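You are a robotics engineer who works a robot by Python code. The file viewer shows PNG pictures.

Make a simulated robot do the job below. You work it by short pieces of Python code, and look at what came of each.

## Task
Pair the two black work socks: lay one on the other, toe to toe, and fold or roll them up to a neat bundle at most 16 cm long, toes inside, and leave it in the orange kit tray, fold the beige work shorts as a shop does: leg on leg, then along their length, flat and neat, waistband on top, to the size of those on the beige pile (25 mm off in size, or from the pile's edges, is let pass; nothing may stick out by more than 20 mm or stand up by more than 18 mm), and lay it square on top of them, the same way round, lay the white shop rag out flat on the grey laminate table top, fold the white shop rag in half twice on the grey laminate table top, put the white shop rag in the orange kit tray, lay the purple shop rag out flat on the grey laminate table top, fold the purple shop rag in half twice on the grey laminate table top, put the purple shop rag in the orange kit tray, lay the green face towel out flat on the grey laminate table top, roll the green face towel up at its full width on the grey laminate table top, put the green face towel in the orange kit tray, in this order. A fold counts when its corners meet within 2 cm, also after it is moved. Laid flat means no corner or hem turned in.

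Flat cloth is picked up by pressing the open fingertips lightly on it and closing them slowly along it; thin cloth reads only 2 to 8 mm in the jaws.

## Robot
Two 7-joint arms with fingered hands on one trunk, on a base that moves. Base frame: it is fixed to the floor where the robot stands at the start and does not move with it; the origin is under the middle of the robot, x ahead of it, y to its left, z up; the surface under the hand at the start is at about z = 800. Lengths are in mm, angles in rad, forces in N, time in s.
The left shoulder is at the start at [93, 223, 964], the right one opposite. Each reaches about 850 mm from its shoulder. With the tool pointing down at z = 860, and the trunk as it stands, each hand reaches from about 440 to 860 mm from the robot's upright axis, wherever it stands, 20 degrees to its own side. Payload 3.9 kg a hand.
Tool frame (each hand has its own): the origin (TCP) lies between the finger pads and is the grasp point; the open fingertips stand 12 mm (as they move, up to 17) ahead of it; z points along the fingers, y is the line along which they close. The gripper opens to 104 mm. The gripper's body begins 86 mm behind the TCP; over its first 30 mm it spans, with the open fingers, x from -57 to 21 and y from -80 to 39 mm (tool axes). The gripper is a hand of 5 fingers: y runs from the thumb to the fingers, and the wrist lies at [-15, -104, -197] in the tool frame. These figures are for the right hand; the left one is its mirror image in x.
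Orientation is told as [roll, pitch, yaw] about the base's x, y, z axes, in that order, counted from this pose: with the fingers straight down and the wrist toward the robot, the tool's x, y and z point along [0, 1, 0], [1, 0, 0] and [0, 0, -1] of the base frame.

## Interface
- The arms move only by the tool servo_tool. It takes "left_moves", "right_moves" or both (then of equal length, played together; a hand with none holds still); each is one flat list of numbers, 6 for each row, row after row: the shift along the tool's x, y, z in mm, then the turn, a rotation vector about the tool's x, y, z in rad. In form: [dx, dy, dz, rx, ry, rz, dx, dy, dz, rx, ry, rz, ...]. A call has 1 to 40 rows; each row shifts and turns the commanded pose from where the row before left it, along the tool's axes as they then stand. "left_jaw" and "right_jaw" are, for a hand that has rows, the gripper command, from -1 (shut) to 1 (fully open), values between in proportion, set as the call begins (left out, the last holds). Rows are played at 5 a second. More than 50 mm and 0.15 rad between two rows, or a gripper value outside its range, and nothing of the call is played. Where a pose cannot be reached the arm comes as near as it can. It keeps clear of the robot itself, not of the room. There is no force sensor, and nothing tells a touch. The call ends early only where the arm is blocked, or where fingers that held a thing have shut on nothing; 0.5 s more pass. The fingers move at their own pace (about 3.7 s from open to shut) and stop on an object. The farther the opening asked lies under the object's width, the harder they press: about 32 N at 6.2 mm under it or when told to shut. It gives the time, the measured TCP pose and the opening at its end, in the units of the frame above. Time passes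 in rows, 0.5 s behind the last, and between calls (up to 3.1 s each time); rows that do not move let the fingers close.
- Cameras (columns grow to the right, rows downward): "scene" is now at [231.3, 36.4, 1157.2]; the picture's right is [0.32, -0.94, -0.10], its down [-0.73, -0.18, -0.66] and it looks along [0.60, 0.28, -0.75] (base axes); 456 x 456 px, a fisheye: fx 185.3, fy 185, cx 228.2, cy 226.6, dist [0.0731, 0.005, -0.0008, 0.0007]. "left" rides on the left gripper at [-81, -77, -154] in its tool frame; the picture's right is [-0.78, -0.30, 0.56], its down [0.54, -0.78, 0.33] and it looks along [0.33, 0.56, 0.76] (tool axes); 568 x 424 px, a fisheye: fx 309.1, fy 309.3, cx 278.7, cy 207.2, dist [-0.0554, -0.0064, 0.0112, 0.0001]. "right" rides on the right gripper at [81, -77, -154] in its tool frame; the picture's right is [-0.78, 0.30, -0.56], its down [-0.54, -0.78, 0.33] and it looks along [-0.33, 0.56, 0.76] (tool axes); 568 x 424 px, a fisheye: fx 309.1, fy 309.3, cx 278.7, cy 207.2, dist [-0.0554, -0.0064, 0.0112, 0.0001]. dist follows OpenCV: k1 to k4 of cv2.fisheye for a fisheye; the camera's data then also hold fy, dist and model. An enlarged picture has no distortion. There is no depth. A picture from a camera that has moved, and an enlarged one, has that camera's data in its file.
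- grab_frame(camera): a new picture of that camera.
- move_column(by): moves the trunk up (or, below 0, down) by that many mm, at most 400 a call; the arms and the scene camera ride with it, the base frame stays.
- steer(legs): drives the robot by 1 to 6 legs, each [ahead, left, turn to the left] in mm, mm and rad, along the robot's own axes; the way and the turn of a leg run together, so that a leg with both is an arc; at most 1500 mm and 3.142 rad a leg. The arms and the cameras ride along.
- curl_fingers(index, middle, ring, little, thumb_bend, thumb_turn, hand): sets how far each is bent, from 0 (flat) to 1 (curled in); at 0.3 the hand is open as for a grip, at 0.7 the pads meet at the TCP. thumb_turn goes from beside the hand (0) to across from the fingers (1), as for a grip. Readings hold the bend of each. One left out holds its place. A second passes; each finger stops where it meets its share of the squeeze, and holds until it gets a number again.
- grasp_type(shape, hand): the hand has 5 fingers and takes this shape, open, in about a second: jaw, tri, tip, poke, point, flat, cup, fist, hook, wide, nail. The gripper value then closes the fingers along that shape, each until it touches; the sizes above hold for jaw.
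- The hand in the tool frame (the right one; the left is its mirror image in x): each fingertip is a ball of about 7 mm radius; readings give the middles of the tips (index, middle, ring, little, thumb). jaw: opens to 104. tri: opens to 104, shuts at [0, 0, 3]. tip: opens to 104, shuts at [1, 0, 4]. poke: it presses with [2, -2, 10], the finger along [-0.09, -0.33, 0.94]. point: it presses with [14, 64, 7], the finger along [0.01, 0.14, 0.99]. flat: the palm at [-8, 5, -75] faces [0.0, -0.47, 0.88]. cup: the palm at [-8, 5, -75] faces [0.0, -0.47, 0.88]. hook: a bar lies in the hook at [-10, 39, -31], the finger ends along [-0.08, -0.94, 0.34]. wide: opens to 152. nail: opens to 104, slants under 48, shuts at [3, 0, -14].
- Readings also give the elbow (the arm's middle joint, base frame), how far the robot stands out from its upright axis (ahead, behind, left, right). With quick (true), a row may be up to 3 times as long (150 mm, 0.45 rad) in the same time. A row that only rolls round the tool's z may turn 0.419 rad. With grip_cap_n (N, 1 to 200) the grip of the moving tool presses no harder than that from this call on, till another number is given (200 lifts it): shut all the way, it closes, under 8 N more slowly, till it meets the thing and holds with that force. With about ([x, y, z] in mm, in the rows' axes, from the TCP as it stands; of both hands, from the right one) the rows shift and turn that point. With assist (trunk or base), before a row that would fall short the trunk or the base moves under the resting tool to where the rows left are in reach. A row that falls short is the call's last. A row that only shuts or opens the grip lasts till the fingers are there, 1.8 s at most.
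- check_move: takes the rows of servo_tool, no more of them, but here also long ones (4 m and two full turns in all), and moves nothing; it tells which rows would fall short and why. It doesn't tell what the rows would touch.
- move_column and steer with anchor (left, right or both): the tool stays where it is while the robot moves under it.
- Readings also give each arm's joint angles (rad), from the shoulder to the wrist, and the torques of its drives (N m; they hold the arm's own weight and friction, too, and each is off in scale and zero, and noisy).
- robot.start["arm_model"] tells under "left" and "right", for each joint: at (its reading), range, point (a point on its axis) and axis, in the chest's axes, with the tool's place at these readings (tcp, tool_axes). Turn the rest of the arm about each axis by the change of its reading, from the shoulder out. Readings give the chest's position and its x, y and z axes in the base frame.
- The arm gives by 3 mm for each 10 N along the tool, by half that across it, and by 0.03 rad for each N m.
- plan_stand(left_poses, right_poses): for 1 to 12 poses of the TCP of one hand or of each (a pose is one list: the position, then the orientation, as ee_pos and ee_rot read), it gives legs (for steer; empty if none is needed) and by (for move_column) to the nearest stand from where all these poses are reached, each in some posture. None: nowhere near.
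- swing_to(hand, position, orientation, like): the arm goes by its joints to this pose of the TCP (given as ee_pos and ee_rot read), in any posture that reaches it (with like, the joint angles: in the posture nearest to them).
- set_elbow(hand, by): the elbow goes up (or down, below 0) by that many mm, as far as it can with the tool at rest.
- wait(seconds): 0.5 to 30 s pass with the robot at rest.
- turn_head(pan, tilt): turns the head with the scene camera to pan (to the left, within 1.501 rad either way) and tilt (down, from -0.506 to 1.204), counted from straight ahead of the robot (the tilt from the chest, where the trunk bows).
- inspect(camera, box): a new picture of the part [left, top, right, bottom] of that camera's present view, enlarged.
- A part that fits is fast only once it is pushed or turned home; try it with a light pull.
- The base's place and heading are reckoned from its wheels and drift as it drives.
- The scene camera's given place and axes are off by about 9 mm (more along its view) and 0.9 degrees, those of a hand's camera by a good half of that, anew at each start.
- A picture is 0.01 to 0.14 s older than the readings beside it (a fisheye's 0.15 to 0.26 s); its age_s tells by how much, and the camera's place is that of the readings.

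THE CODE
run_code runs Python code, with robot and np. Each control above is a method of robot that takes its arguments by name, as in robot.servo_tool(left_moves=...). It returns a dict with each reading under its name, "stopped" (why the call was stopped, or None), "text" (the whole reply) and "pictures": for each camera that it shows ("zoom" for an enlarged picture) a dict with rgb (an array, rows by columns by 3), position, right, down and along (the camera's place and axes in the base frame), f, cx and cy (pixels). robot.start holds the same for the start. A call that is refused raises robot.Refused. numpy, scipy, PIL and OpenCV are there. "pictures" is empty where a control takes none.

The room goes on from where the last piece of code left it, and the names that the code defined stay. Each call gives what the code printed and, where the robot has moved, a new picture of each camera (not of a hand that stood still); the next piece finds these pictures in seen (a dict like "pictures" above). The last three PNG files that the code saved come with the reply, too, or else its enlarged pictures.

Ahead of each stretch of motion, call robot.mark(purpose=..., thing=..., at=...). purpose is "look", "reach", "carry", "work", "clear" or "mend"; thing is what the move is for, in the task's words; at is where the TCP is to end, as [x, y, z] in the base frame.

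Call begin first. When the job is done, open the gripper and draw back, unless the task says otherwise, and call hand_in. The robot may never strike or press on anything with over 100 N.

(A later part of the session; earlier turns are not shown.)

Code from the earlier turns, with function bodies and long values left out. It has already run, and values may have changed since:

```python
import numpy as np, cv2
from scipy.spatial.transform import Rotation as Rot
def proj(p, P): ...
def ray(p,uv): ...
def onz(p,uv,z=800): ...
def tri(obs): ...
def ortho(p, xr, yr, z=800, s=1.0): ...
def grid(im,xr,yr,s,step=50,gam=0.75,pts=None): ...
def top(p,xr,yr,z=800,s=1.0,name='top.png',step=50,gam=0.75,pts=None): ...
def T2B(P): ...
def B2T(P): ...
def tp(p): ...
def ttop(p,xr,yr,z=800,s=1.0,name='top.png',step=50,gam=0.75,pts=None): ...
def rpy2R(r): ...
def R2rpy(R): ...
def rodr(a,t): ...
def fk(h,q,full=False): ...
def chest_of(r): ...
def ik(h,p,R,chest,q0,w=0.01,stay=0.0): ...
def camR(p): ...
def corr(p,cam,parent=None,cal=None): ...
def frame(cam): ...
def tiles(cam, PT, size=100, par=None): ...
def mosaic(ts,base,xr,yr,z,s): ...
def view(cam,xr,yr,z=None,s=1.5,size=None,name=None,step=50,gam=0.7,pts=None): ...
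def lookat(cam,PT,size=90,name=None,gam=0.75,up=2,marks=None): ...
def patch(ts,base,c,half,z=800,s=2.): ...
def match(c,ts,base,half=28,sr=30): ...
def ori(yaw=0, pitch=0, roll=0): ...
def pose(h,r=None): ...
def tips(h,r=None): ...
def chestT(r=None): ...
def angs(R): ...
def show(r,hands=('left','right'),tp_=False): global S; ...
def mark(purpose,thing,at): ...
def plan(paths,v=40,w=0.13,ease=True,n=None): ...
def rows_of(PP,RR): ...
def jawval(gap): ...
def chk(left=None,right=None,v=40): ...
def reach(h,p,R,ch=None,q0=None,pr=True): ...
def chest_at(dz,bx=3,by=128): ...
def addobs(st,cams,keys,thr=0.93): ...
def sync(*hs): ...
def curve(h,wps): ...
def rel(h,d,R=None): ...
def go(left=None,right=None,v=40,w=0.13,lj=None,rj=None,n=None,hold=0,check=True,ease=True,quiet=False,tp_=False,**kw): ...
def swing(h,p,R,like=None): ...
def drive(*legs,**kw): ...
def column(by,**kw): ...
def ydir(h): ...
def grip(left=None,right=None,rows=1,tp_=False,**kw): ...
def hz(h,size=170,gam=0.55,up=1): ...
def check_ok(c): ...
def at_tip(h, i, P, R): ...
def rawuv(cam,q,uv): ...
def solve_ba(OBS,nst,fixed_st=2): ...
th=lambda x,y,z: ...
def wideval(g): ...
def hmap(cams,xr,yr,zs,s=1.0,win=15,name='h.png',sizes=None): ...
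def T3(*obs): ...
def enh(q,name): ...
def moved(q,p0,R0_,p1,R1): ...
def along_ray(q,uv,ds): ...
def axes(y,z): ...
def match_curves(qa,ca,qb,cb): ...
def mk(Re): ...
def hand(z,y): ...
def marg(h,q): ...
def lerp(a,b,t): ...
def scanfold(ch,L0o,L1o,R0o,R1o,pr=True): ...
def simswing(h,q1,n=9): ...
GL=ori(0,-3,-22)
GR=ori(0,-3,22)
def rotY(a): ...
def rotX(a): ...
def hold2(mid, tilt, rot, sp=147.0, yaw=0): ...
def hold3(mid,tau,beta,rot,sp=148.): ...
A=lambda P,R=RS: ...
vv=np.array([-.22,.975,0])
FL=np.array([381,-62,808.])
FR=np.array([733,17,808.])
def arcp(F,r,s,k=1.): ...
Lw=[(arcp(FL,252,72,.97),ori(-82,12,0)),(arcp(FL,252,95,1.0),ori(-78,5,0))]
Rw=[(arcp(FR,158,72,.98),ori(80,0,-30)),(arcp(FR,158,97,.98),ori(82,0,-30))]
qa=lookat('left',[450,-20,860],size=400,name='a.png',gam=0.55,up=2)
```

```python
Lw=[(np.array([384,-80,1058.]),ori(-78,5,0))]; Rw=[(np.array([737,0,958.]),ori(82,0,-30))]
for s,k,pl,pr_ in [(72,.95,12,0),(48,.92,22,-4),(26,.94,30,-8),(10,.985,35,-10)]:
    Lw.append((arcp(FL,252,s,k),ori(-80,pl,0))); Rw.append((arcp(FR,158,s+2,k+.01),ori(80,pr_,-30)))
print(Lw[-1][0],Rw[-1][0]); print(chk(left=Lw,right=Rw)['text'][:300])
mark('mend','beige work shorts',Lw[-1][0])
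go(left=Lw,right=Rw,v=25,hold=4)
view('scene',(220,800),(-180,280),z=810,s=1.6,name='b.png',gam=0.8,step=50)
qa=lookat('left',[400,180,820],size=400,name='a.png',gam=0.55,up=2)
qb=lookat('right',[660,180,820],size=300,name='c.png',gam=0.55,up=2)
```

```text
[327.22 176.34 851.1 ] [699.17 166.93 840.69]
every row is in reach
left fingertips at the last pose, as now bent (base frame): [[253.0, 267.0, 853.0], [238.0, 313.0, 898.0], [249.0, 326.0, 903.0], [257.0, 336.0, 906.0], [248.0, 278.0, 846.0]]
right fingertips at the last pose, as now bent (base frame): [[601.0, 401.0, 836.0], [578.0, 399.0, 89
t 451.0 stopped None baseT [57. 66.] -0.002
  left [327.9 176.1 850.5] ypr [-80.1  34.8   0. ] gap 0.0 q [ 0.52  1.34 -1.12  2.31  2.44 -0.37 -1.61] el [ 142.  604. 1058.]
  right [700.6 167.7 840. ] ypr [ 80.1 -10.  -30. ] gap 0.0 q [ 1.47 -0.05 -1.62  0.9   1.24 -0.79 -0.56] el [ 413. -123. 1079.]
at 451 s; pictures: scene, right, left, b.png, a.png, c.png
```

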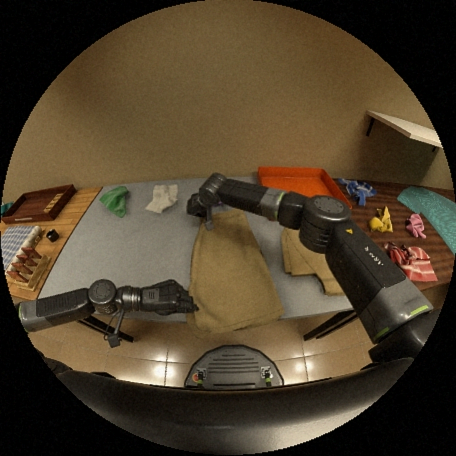

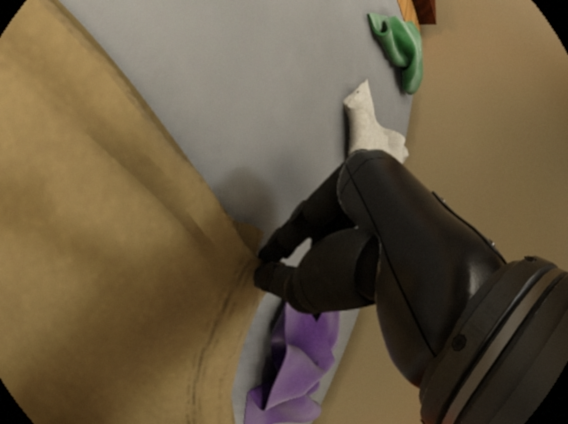

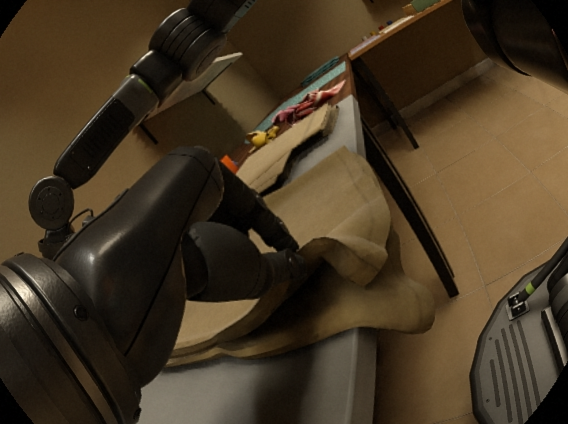

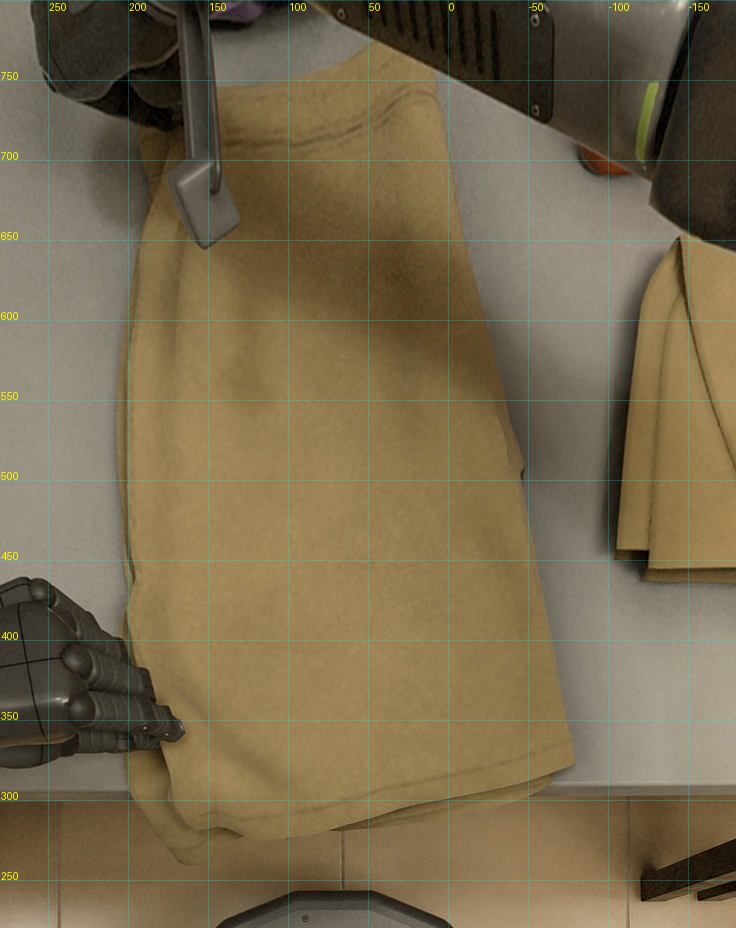

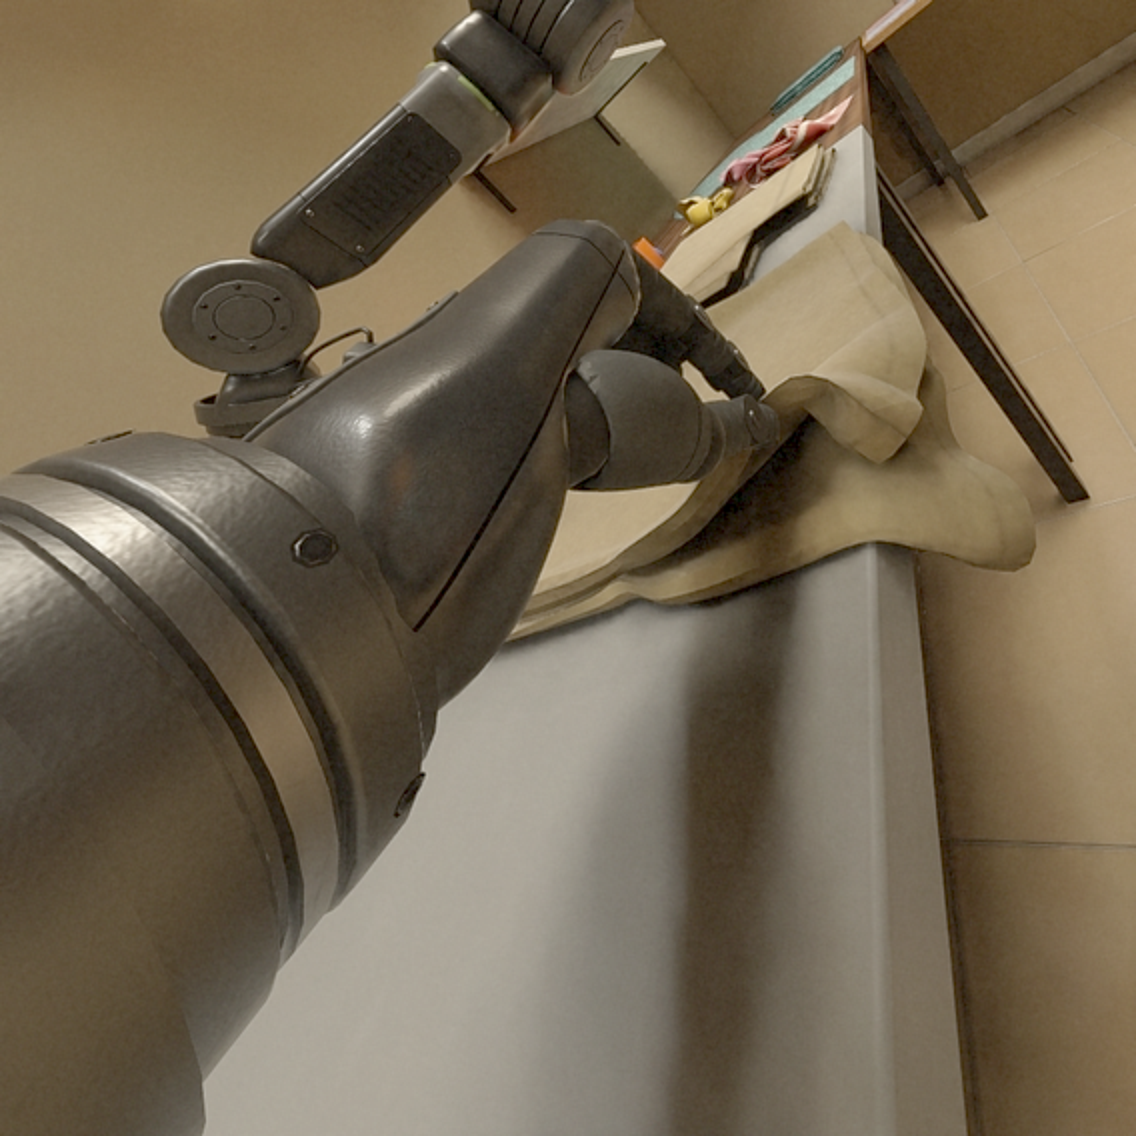

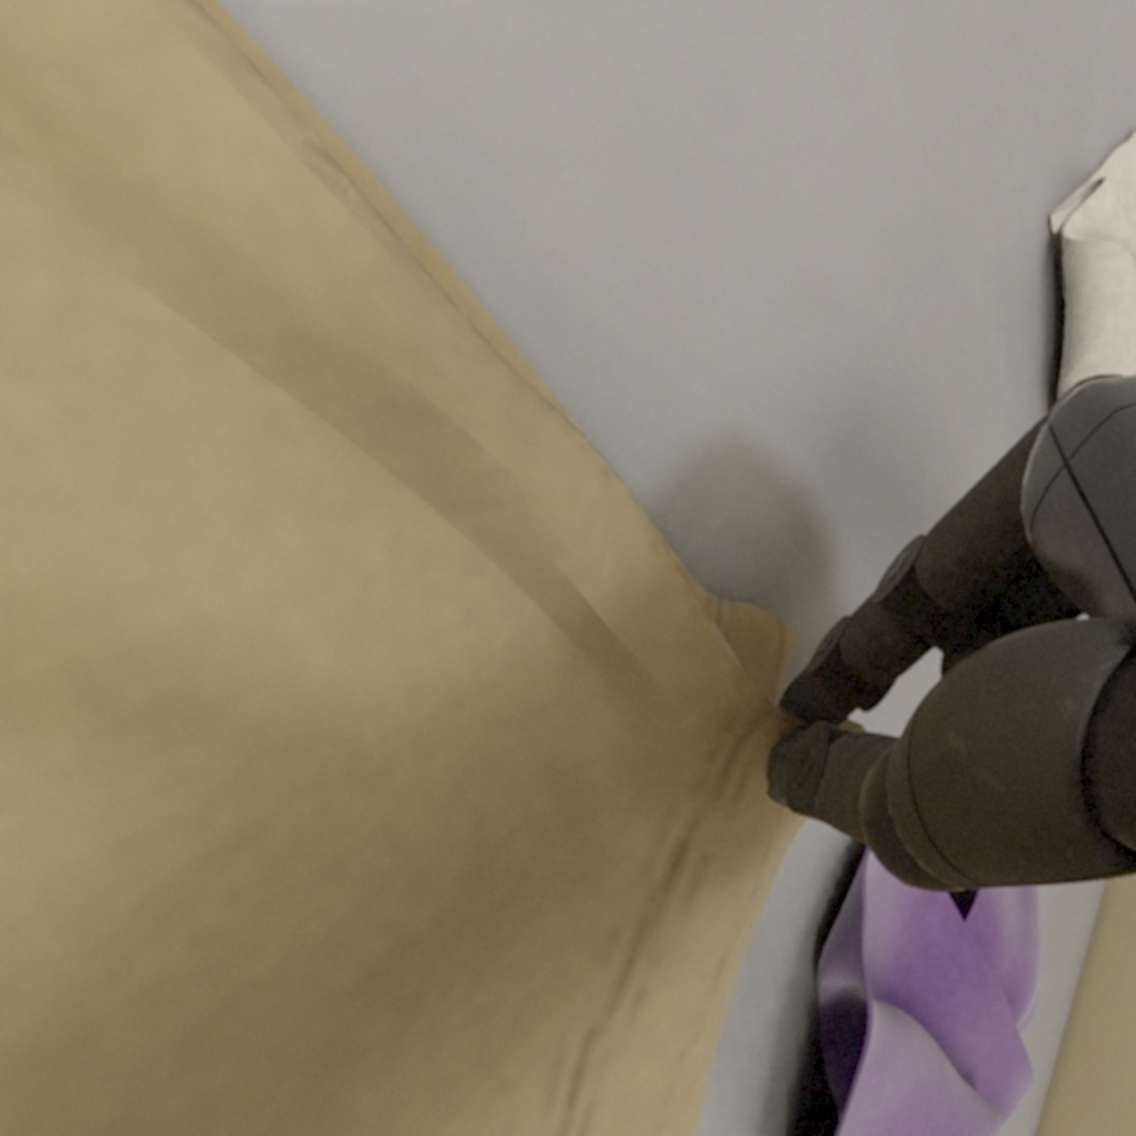

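```python
go(left=[([322,189,826],ori(-80,30,0))],right=[([698,172,824],ori(80,-12,-30))],v=15)
mark('clear','beige work shorts',[600,230,920])
grip(left=jawval(24),right=jawval(24),rows=6)
go(left=[([322,204,842],ori(-80,25,0)),([380,240,905],ori(-65,12,-5))],right=[([700,186,842],None),([700,150,900],ori(65,-3,-18))],v=28)
go(left=[([630,215,920],ori(-5,5,-22))],right=[([690,40,915],ori(15,3,20))],v=45,hold=3,lj=jawval(40),rj=jawval(40))
view('scene',(220,800),(-180,280),z=810,s=1.6,name='b.png',gam=0.8,step=50)
view('left',(640,820),(-20,240),z=814,s=3.6,name='a.png',gam=0.7,step=20)
view('right',(640,820),(-20,240),z=814,s=3.6,name='c.png',gam=0.7,step=20)
```

```text
t 452.1 stopped None baseT [57. 66.] -0.002
  left [322.6 189.  825.7] ypr [-79.9  30.   -0.3] gap 0.0 q [ 0.56  1.35 -1.19  2.29  2.3  -0.36 -1.51] el [ 142.  605. 1061.]
  right [698.9 172.4 823.7] ypr [ 80.1 -11.8 -29.7] gap 0.0 q [ 1.44 -0.09 -1.63  0.83  1.24 -0.8  -0.58] el [ 410. -108. 1072.]
t 454.4 stopped None baseT [57. 66.] -0.002
  left [322.6 189.2 825.8] ypr [-79.9  30.1  -0.3] gap 27.8 q [ 0.56  1.35 -1.19  2.29  2.3  -0.36 -1.51] el [ 142.  605. 1061.]
  right [698.8 172.4 823.7] ypr [ 80.1 -11.8 -29.7] gap 26.6 q [ 1.44 -0.09 -1.63  0.83  1.24 -0.8  -0.58] el [ 410. -108. 1072.]
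t 456.1 stopped None baseT [57. 66.] -0.0
  left [381.4 239.7 904.9] ypr [-64.9  12.   -5.2] gap 27.7 q [ 0.97  1.42 -1.1   2.36  1.72 -0.7  -0.37] el [ 152.  610. 1101.]
  right [701.1 150.5 900. ] ypr [ 64.7  -2.9 -17.9] gap 25.3 q [ 1.55  0.02 -1.53  0.95  1.32 -0.9  -0.26] el [ 418. -146. 1107.]
t 458.8 stopped None baseT [57. 66.] -0.002
  left [631.3 214.5 919. ] ypr [ -5.    4.7 -21.8] gap 41.7 q [ 1.22  0.86 -1.15  1.78  1.02 -0.96  0.95] el [ 305.  523. 1049.]
  right [691.   39.6 915.2] ypr [15.1  3.  20. ] gap 39.0 q [ 1.44  0.46 -1.39  1.35  1.2  -0.87  0.77] el [ 389. -286. 1080.]
at 459 s; pictures: scene, right, left, b.png, a.png, c.png
```

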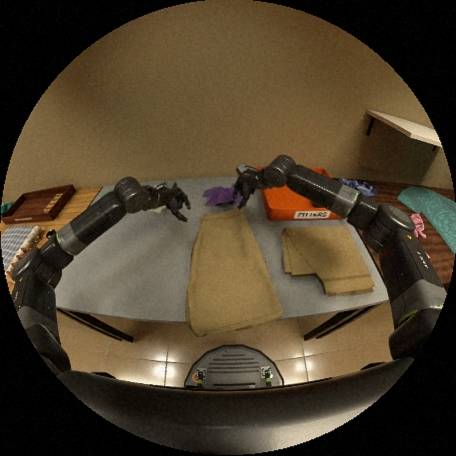

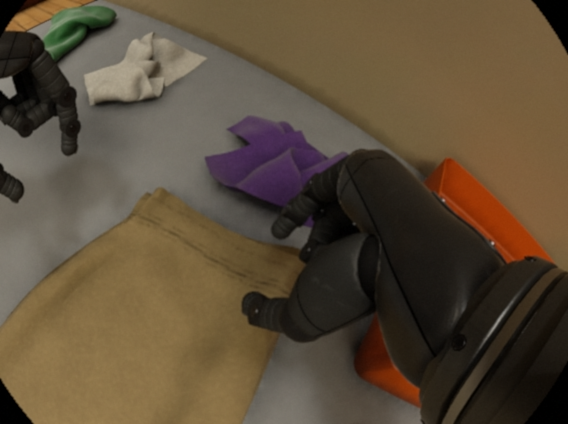

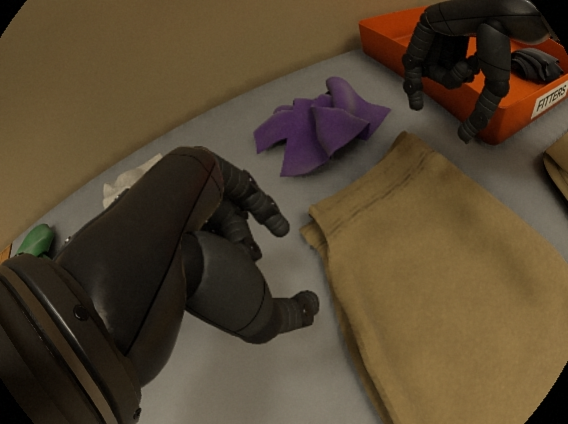

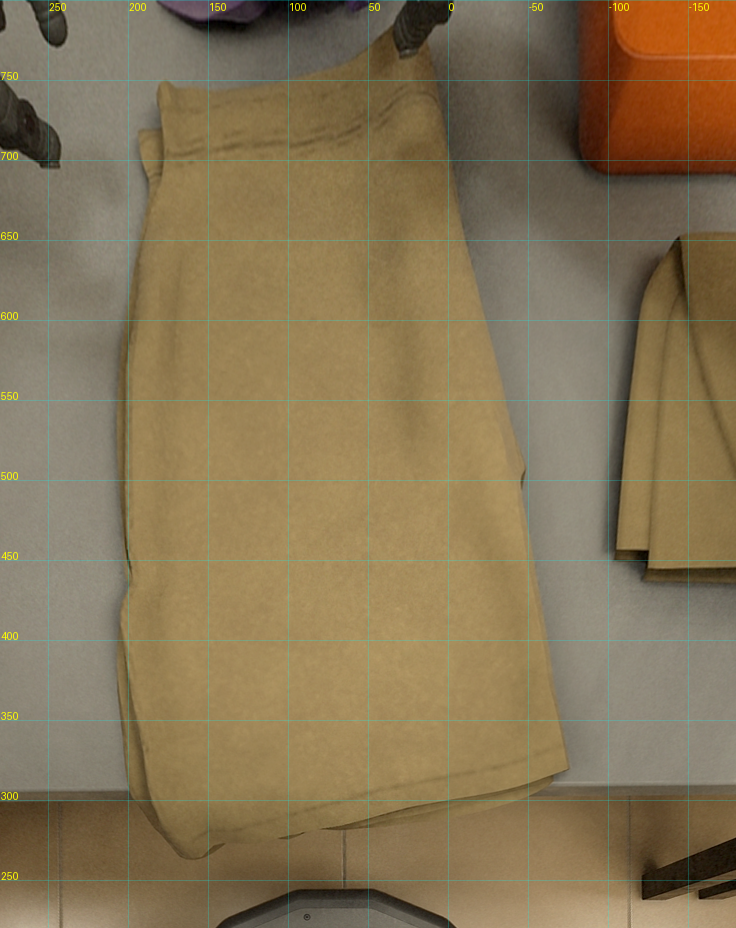

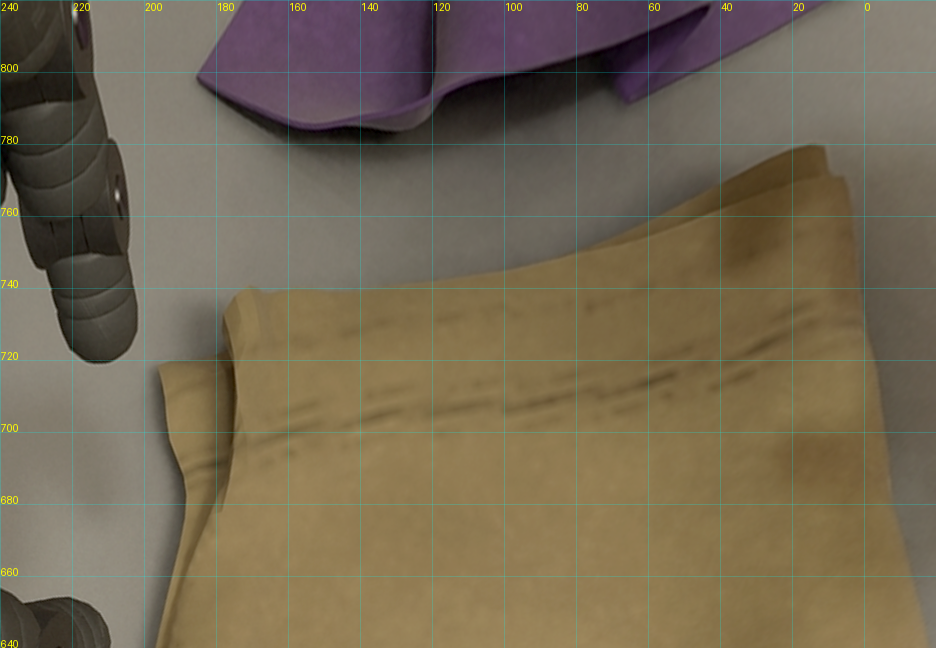

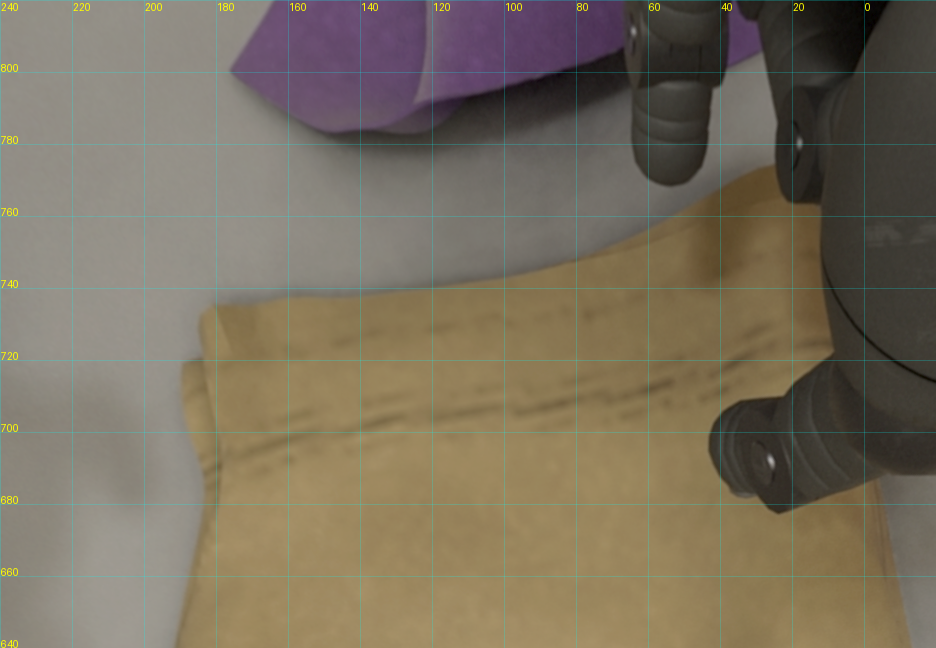

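```python
PSI=12.8; RZp=Rot.from_euler('z',PSI,degrees=True).as_matrix(); O=np.array([497,-42,0.])
def PW(u,v,z): return O+RZp@np.array([u,v,z],float)
def two(u,z,rot,vl=160,vr=28,du=0,dz=0): return (PW(u+du,vl,z+dz),RZp@rotY(rot)@GL),(PW(u,vr,z),RZp@rotY(rot)@GR)
W=[two(258,850,0),two(258,812,0)]
print(W[-1][0][0],W[-1][1][0]); print(chk(left=[w[0] for w in W],right=[w[1] for w in W])['text'][:200])
mark('reach','beige work shorts',W[-1][0][0])
go(left=[w[0] for w in W],right=[w[1] for w in W],v=28,lj=jawval(44),rj=jawval(44),hold=1)
qa=lookat('left',[735,100,810],size=330,name='a.png',gam=0.6,up=2)
qb=lookat('right',[735,130,810],size=330,name='b.png',gam=0.6,up=2)
```

```text
[713.14 171.18 812.  ] [742.39  42.46 812.  ]
every row is in reach
left fingertips at the last pose, as now bent (base frame): [[636.0, 419.0, 806.0], [597.0, 425.0, 852.0], [585.0, 440.0, 853.0], [577.0, 450.0, 856.0], [590.0, 389.0, 810.0]]
ri
t 460.8 stopped None baseT [57. 66.] -0.002
  left [714.7 170.4 813.5] ypr [ 12.8  -3.  -22. ] gap 44.7 q [ 1.18  0.48 -1.22  1.28  0.79 -0.96  1.21] el [ 364.  423. 1008.]
  right [743.9  41.6 814.3] ypr [12.7 -3.1 21.9] gap 43.5 q [ 1.33  0.2  -1.35  0.76  1.4  -0.78  0.39] el [ 403. -203. 1039.]
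    right stands off its aim by [ 1.5 -0.9  2.3]
at 461 s; pictures: scene, right, left, a.png, b.png
```

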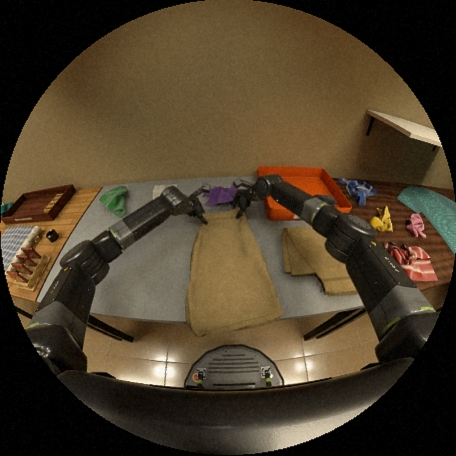

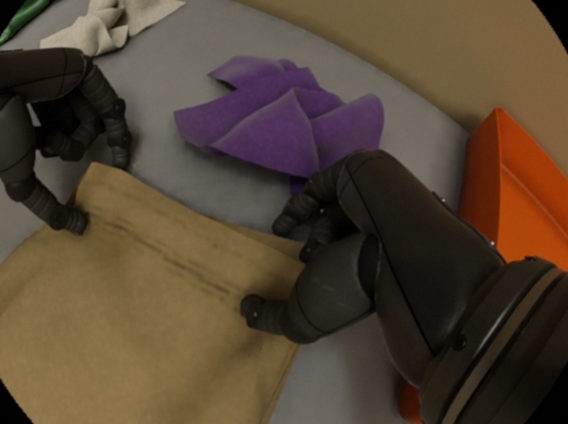

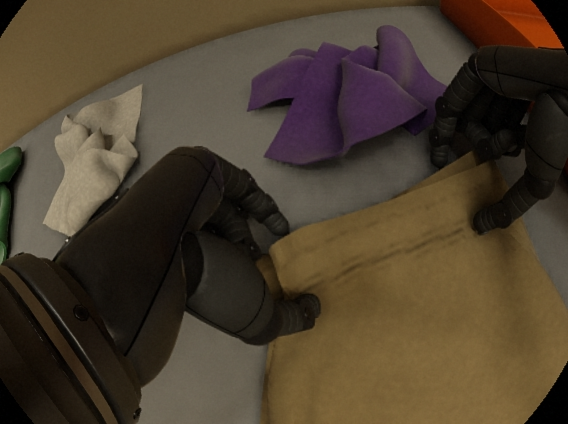

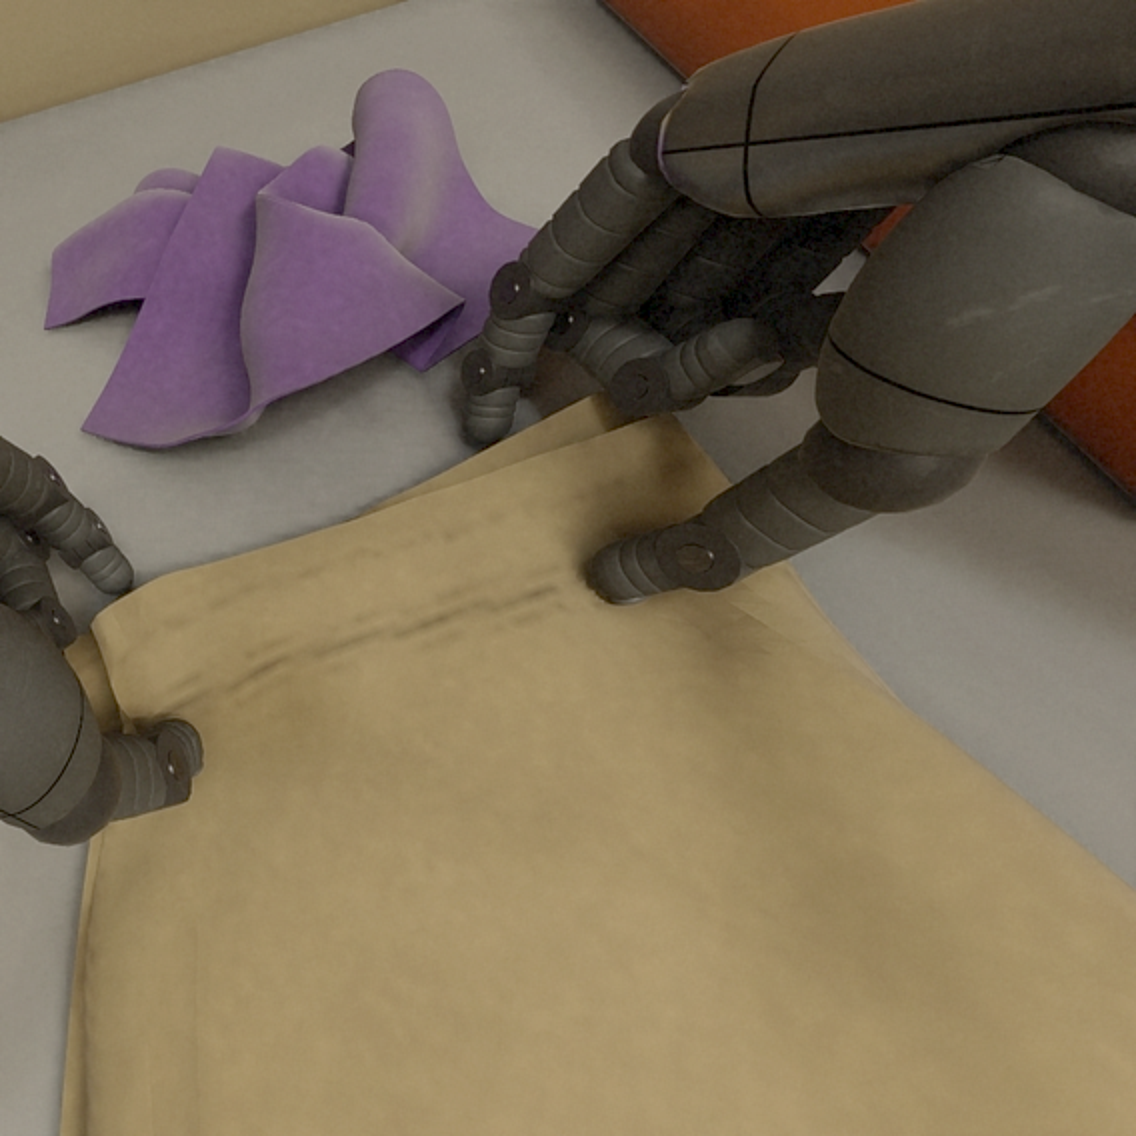

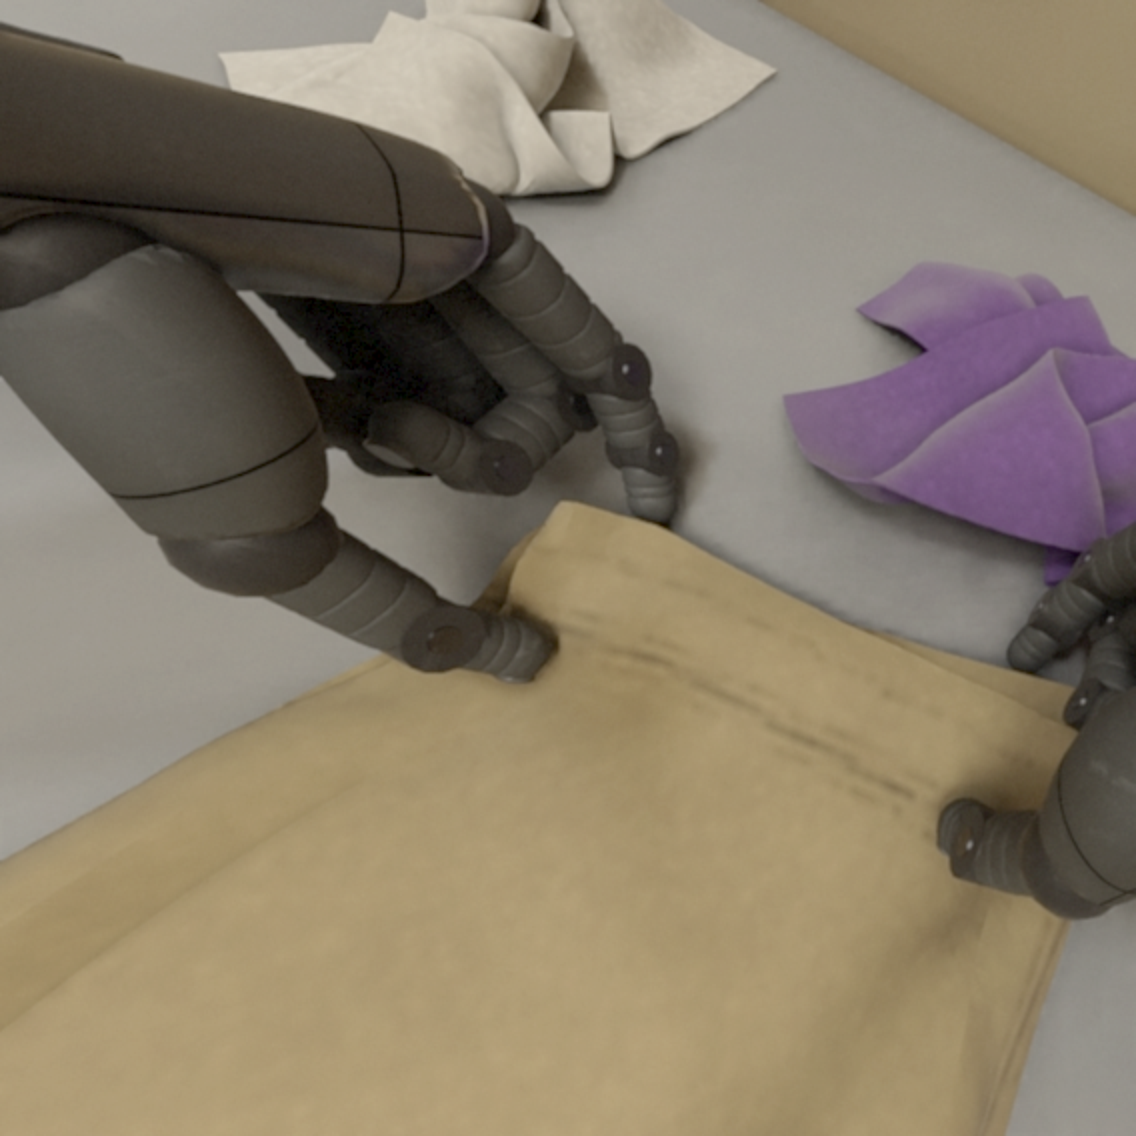

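```python
mark('work','beige work shorts',two(225,1015,28)[0][0])
go(left=[rel('left',[0,0,-1])],right=[rel('right',[0,0,-1])],n=1,lj=-1,rj=-1,hold=10,grip_cap_n=24)
W=[two(255,880,8),two(240,960,20),two(225,1015,28)]
go(left=[w[0] for w in W],right=[w[1] for w in W],v=22,hold=3)
view('scene',(280,800),(-180,300),z=810,s=1.6,name='b.png',gam=0.8,step=50)
qa=lookat('left',[620,170,900],size=400,name='a.png',gam=0.6,up=2)
qb=lookat('right',[620,130,900],size=330,name='c.png',gam=0.6,up=2)
```

```text
t 465.4 stopped None baseT [57. 66.] -0.002
  left [714.4 169.6 813.6] ypr [ 12.7  -3.  -22.1] gap 0.0 q [ 1.18  0.48 -1.22  1.28  0.79 -0.96  1.21] el [ 365.  423. 1007.]
  right [743.6  41.5 815.2] ypr [12.7 -3.1 22.1] gap 0.0 q [ 1.33  0.19 -1.34  0.75  1.4  -0.78  0.38] el [ 403. -202. 1039.]
    left stands off its aim by [ 1.2 -1.6  2.6]
    right stands off its aim by [ 1.2 -1.   4.2]
t 469.3 stopped None baseT [57. 66.] -0.002
  left [ 682.2  163.6 1013.8] ypr [ 12.7  24.9 -21.9] gap 0.0 q [ 1.32  0.64 -1.17  1.86  0.4  -1.22  1.46] el [ 355.  470. 1057.]
  right [ 711.5   35.6 1014.4] ypr [12.9 24.9 21.9] gap 0.0 q [ 1.46  0.57 -1.31  1.56  0.85 -0.7   1.  ] el [ 373. -320. 1089.]
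at 470 s; pictures: scene, right, left, b.png, a.png, c.png
```

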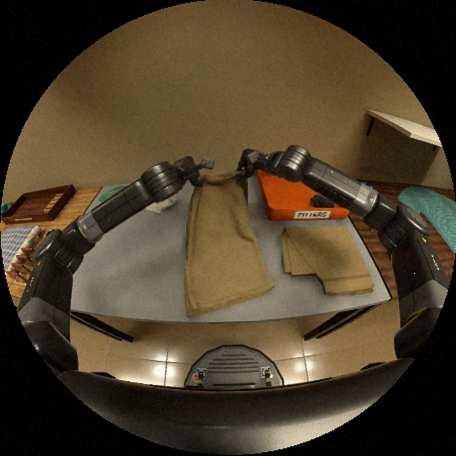

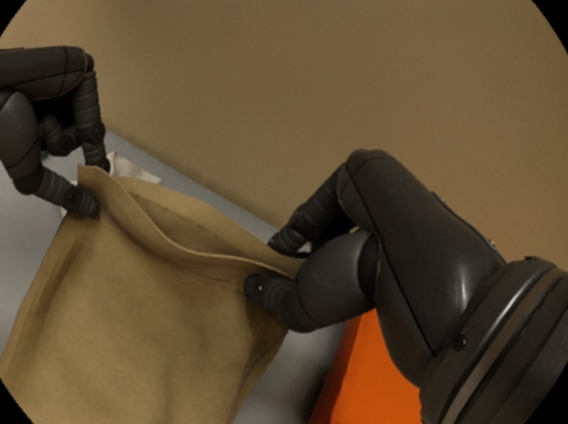

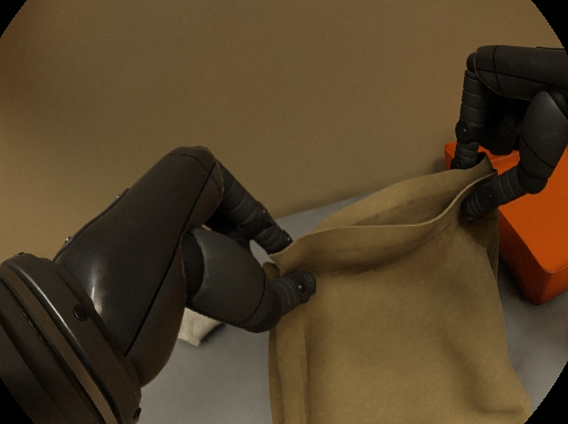

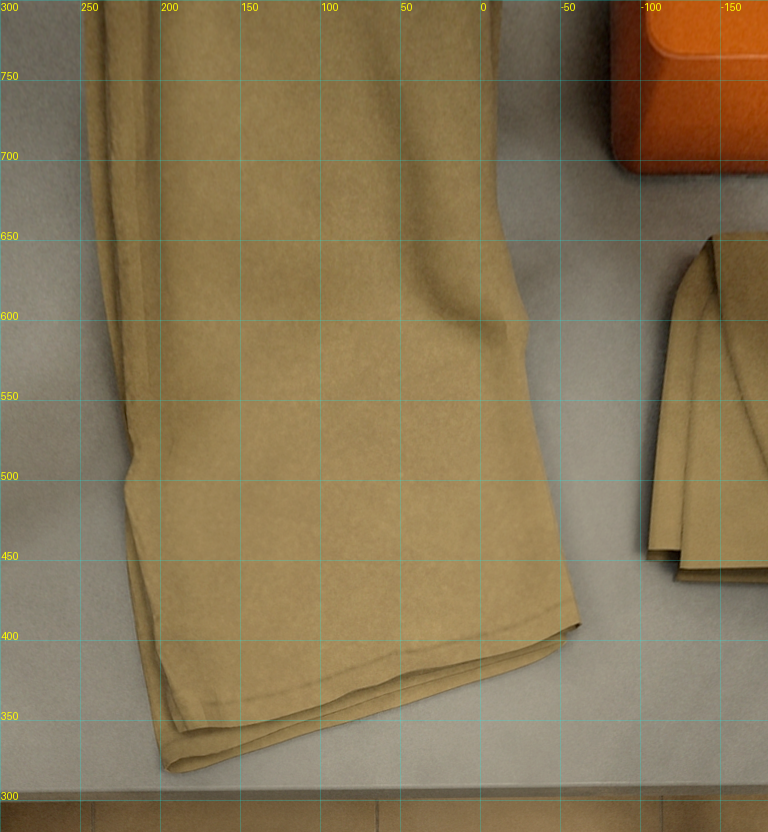

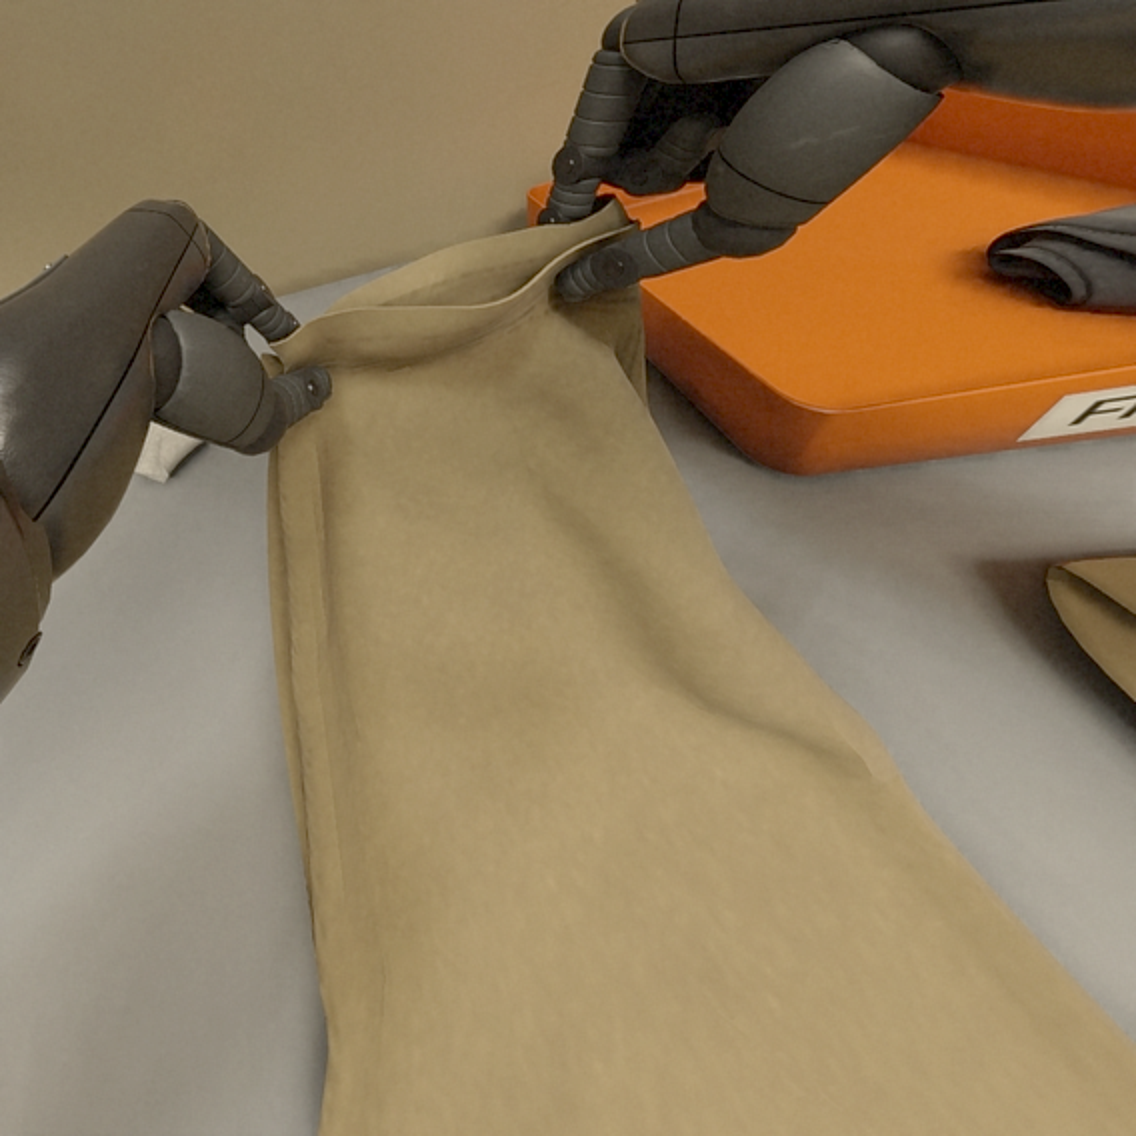

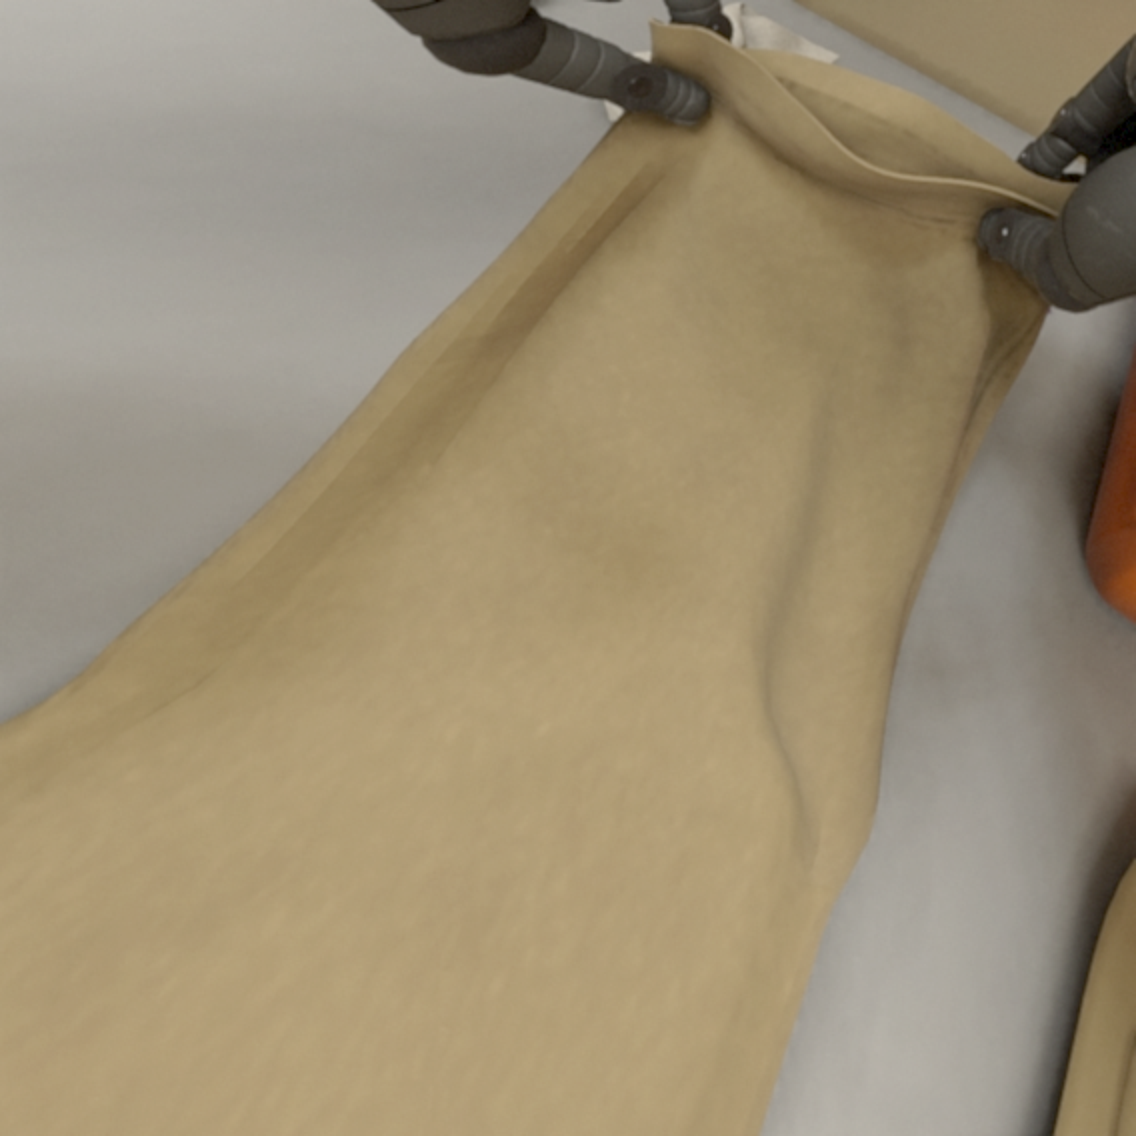

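```python
W=[two(288,1030,28,du=8,dz=3)]
print(chk(left=[w[0] for w in W],right=[w[1] for w in W])['text'][:100])
go(left=[w[0] for w in W],right=[w[1] for w in W],v=20,hold=3)
view('scene',(300,720),(-120,300),z=808,s=2.2,name='b.png',gam=0.8,step=50)
qa=lookat('scene',[400,200,810],size=50,name='a.png',gam=0.7,up=2)
```

```text
every row is in reach
left fingertips at the last pose, as now bent (base frame): [[648.0, 424.0, 10
t 471.2 stopped None baseT [57. 66.] -0.002
  left [ 751.4  179.8 1031.9] ypr [ 12.7  25.  -21.9] gap 0.0 q [ 1.4   0.57 -1.16  1.57  0.49 -1.06  1.32] el [ 372.  450. 1075.]
  right [ 773.    49.5 1030.3] ypr [13.  24.9 21.9] gap 0.0 q [ 1.54  0.41 -1.35  1.22  1.06 -0.61  0.78] el [ 398. -273. 1111.]
at 471 s; pictures: scene, right, left, b.png, a.png
```

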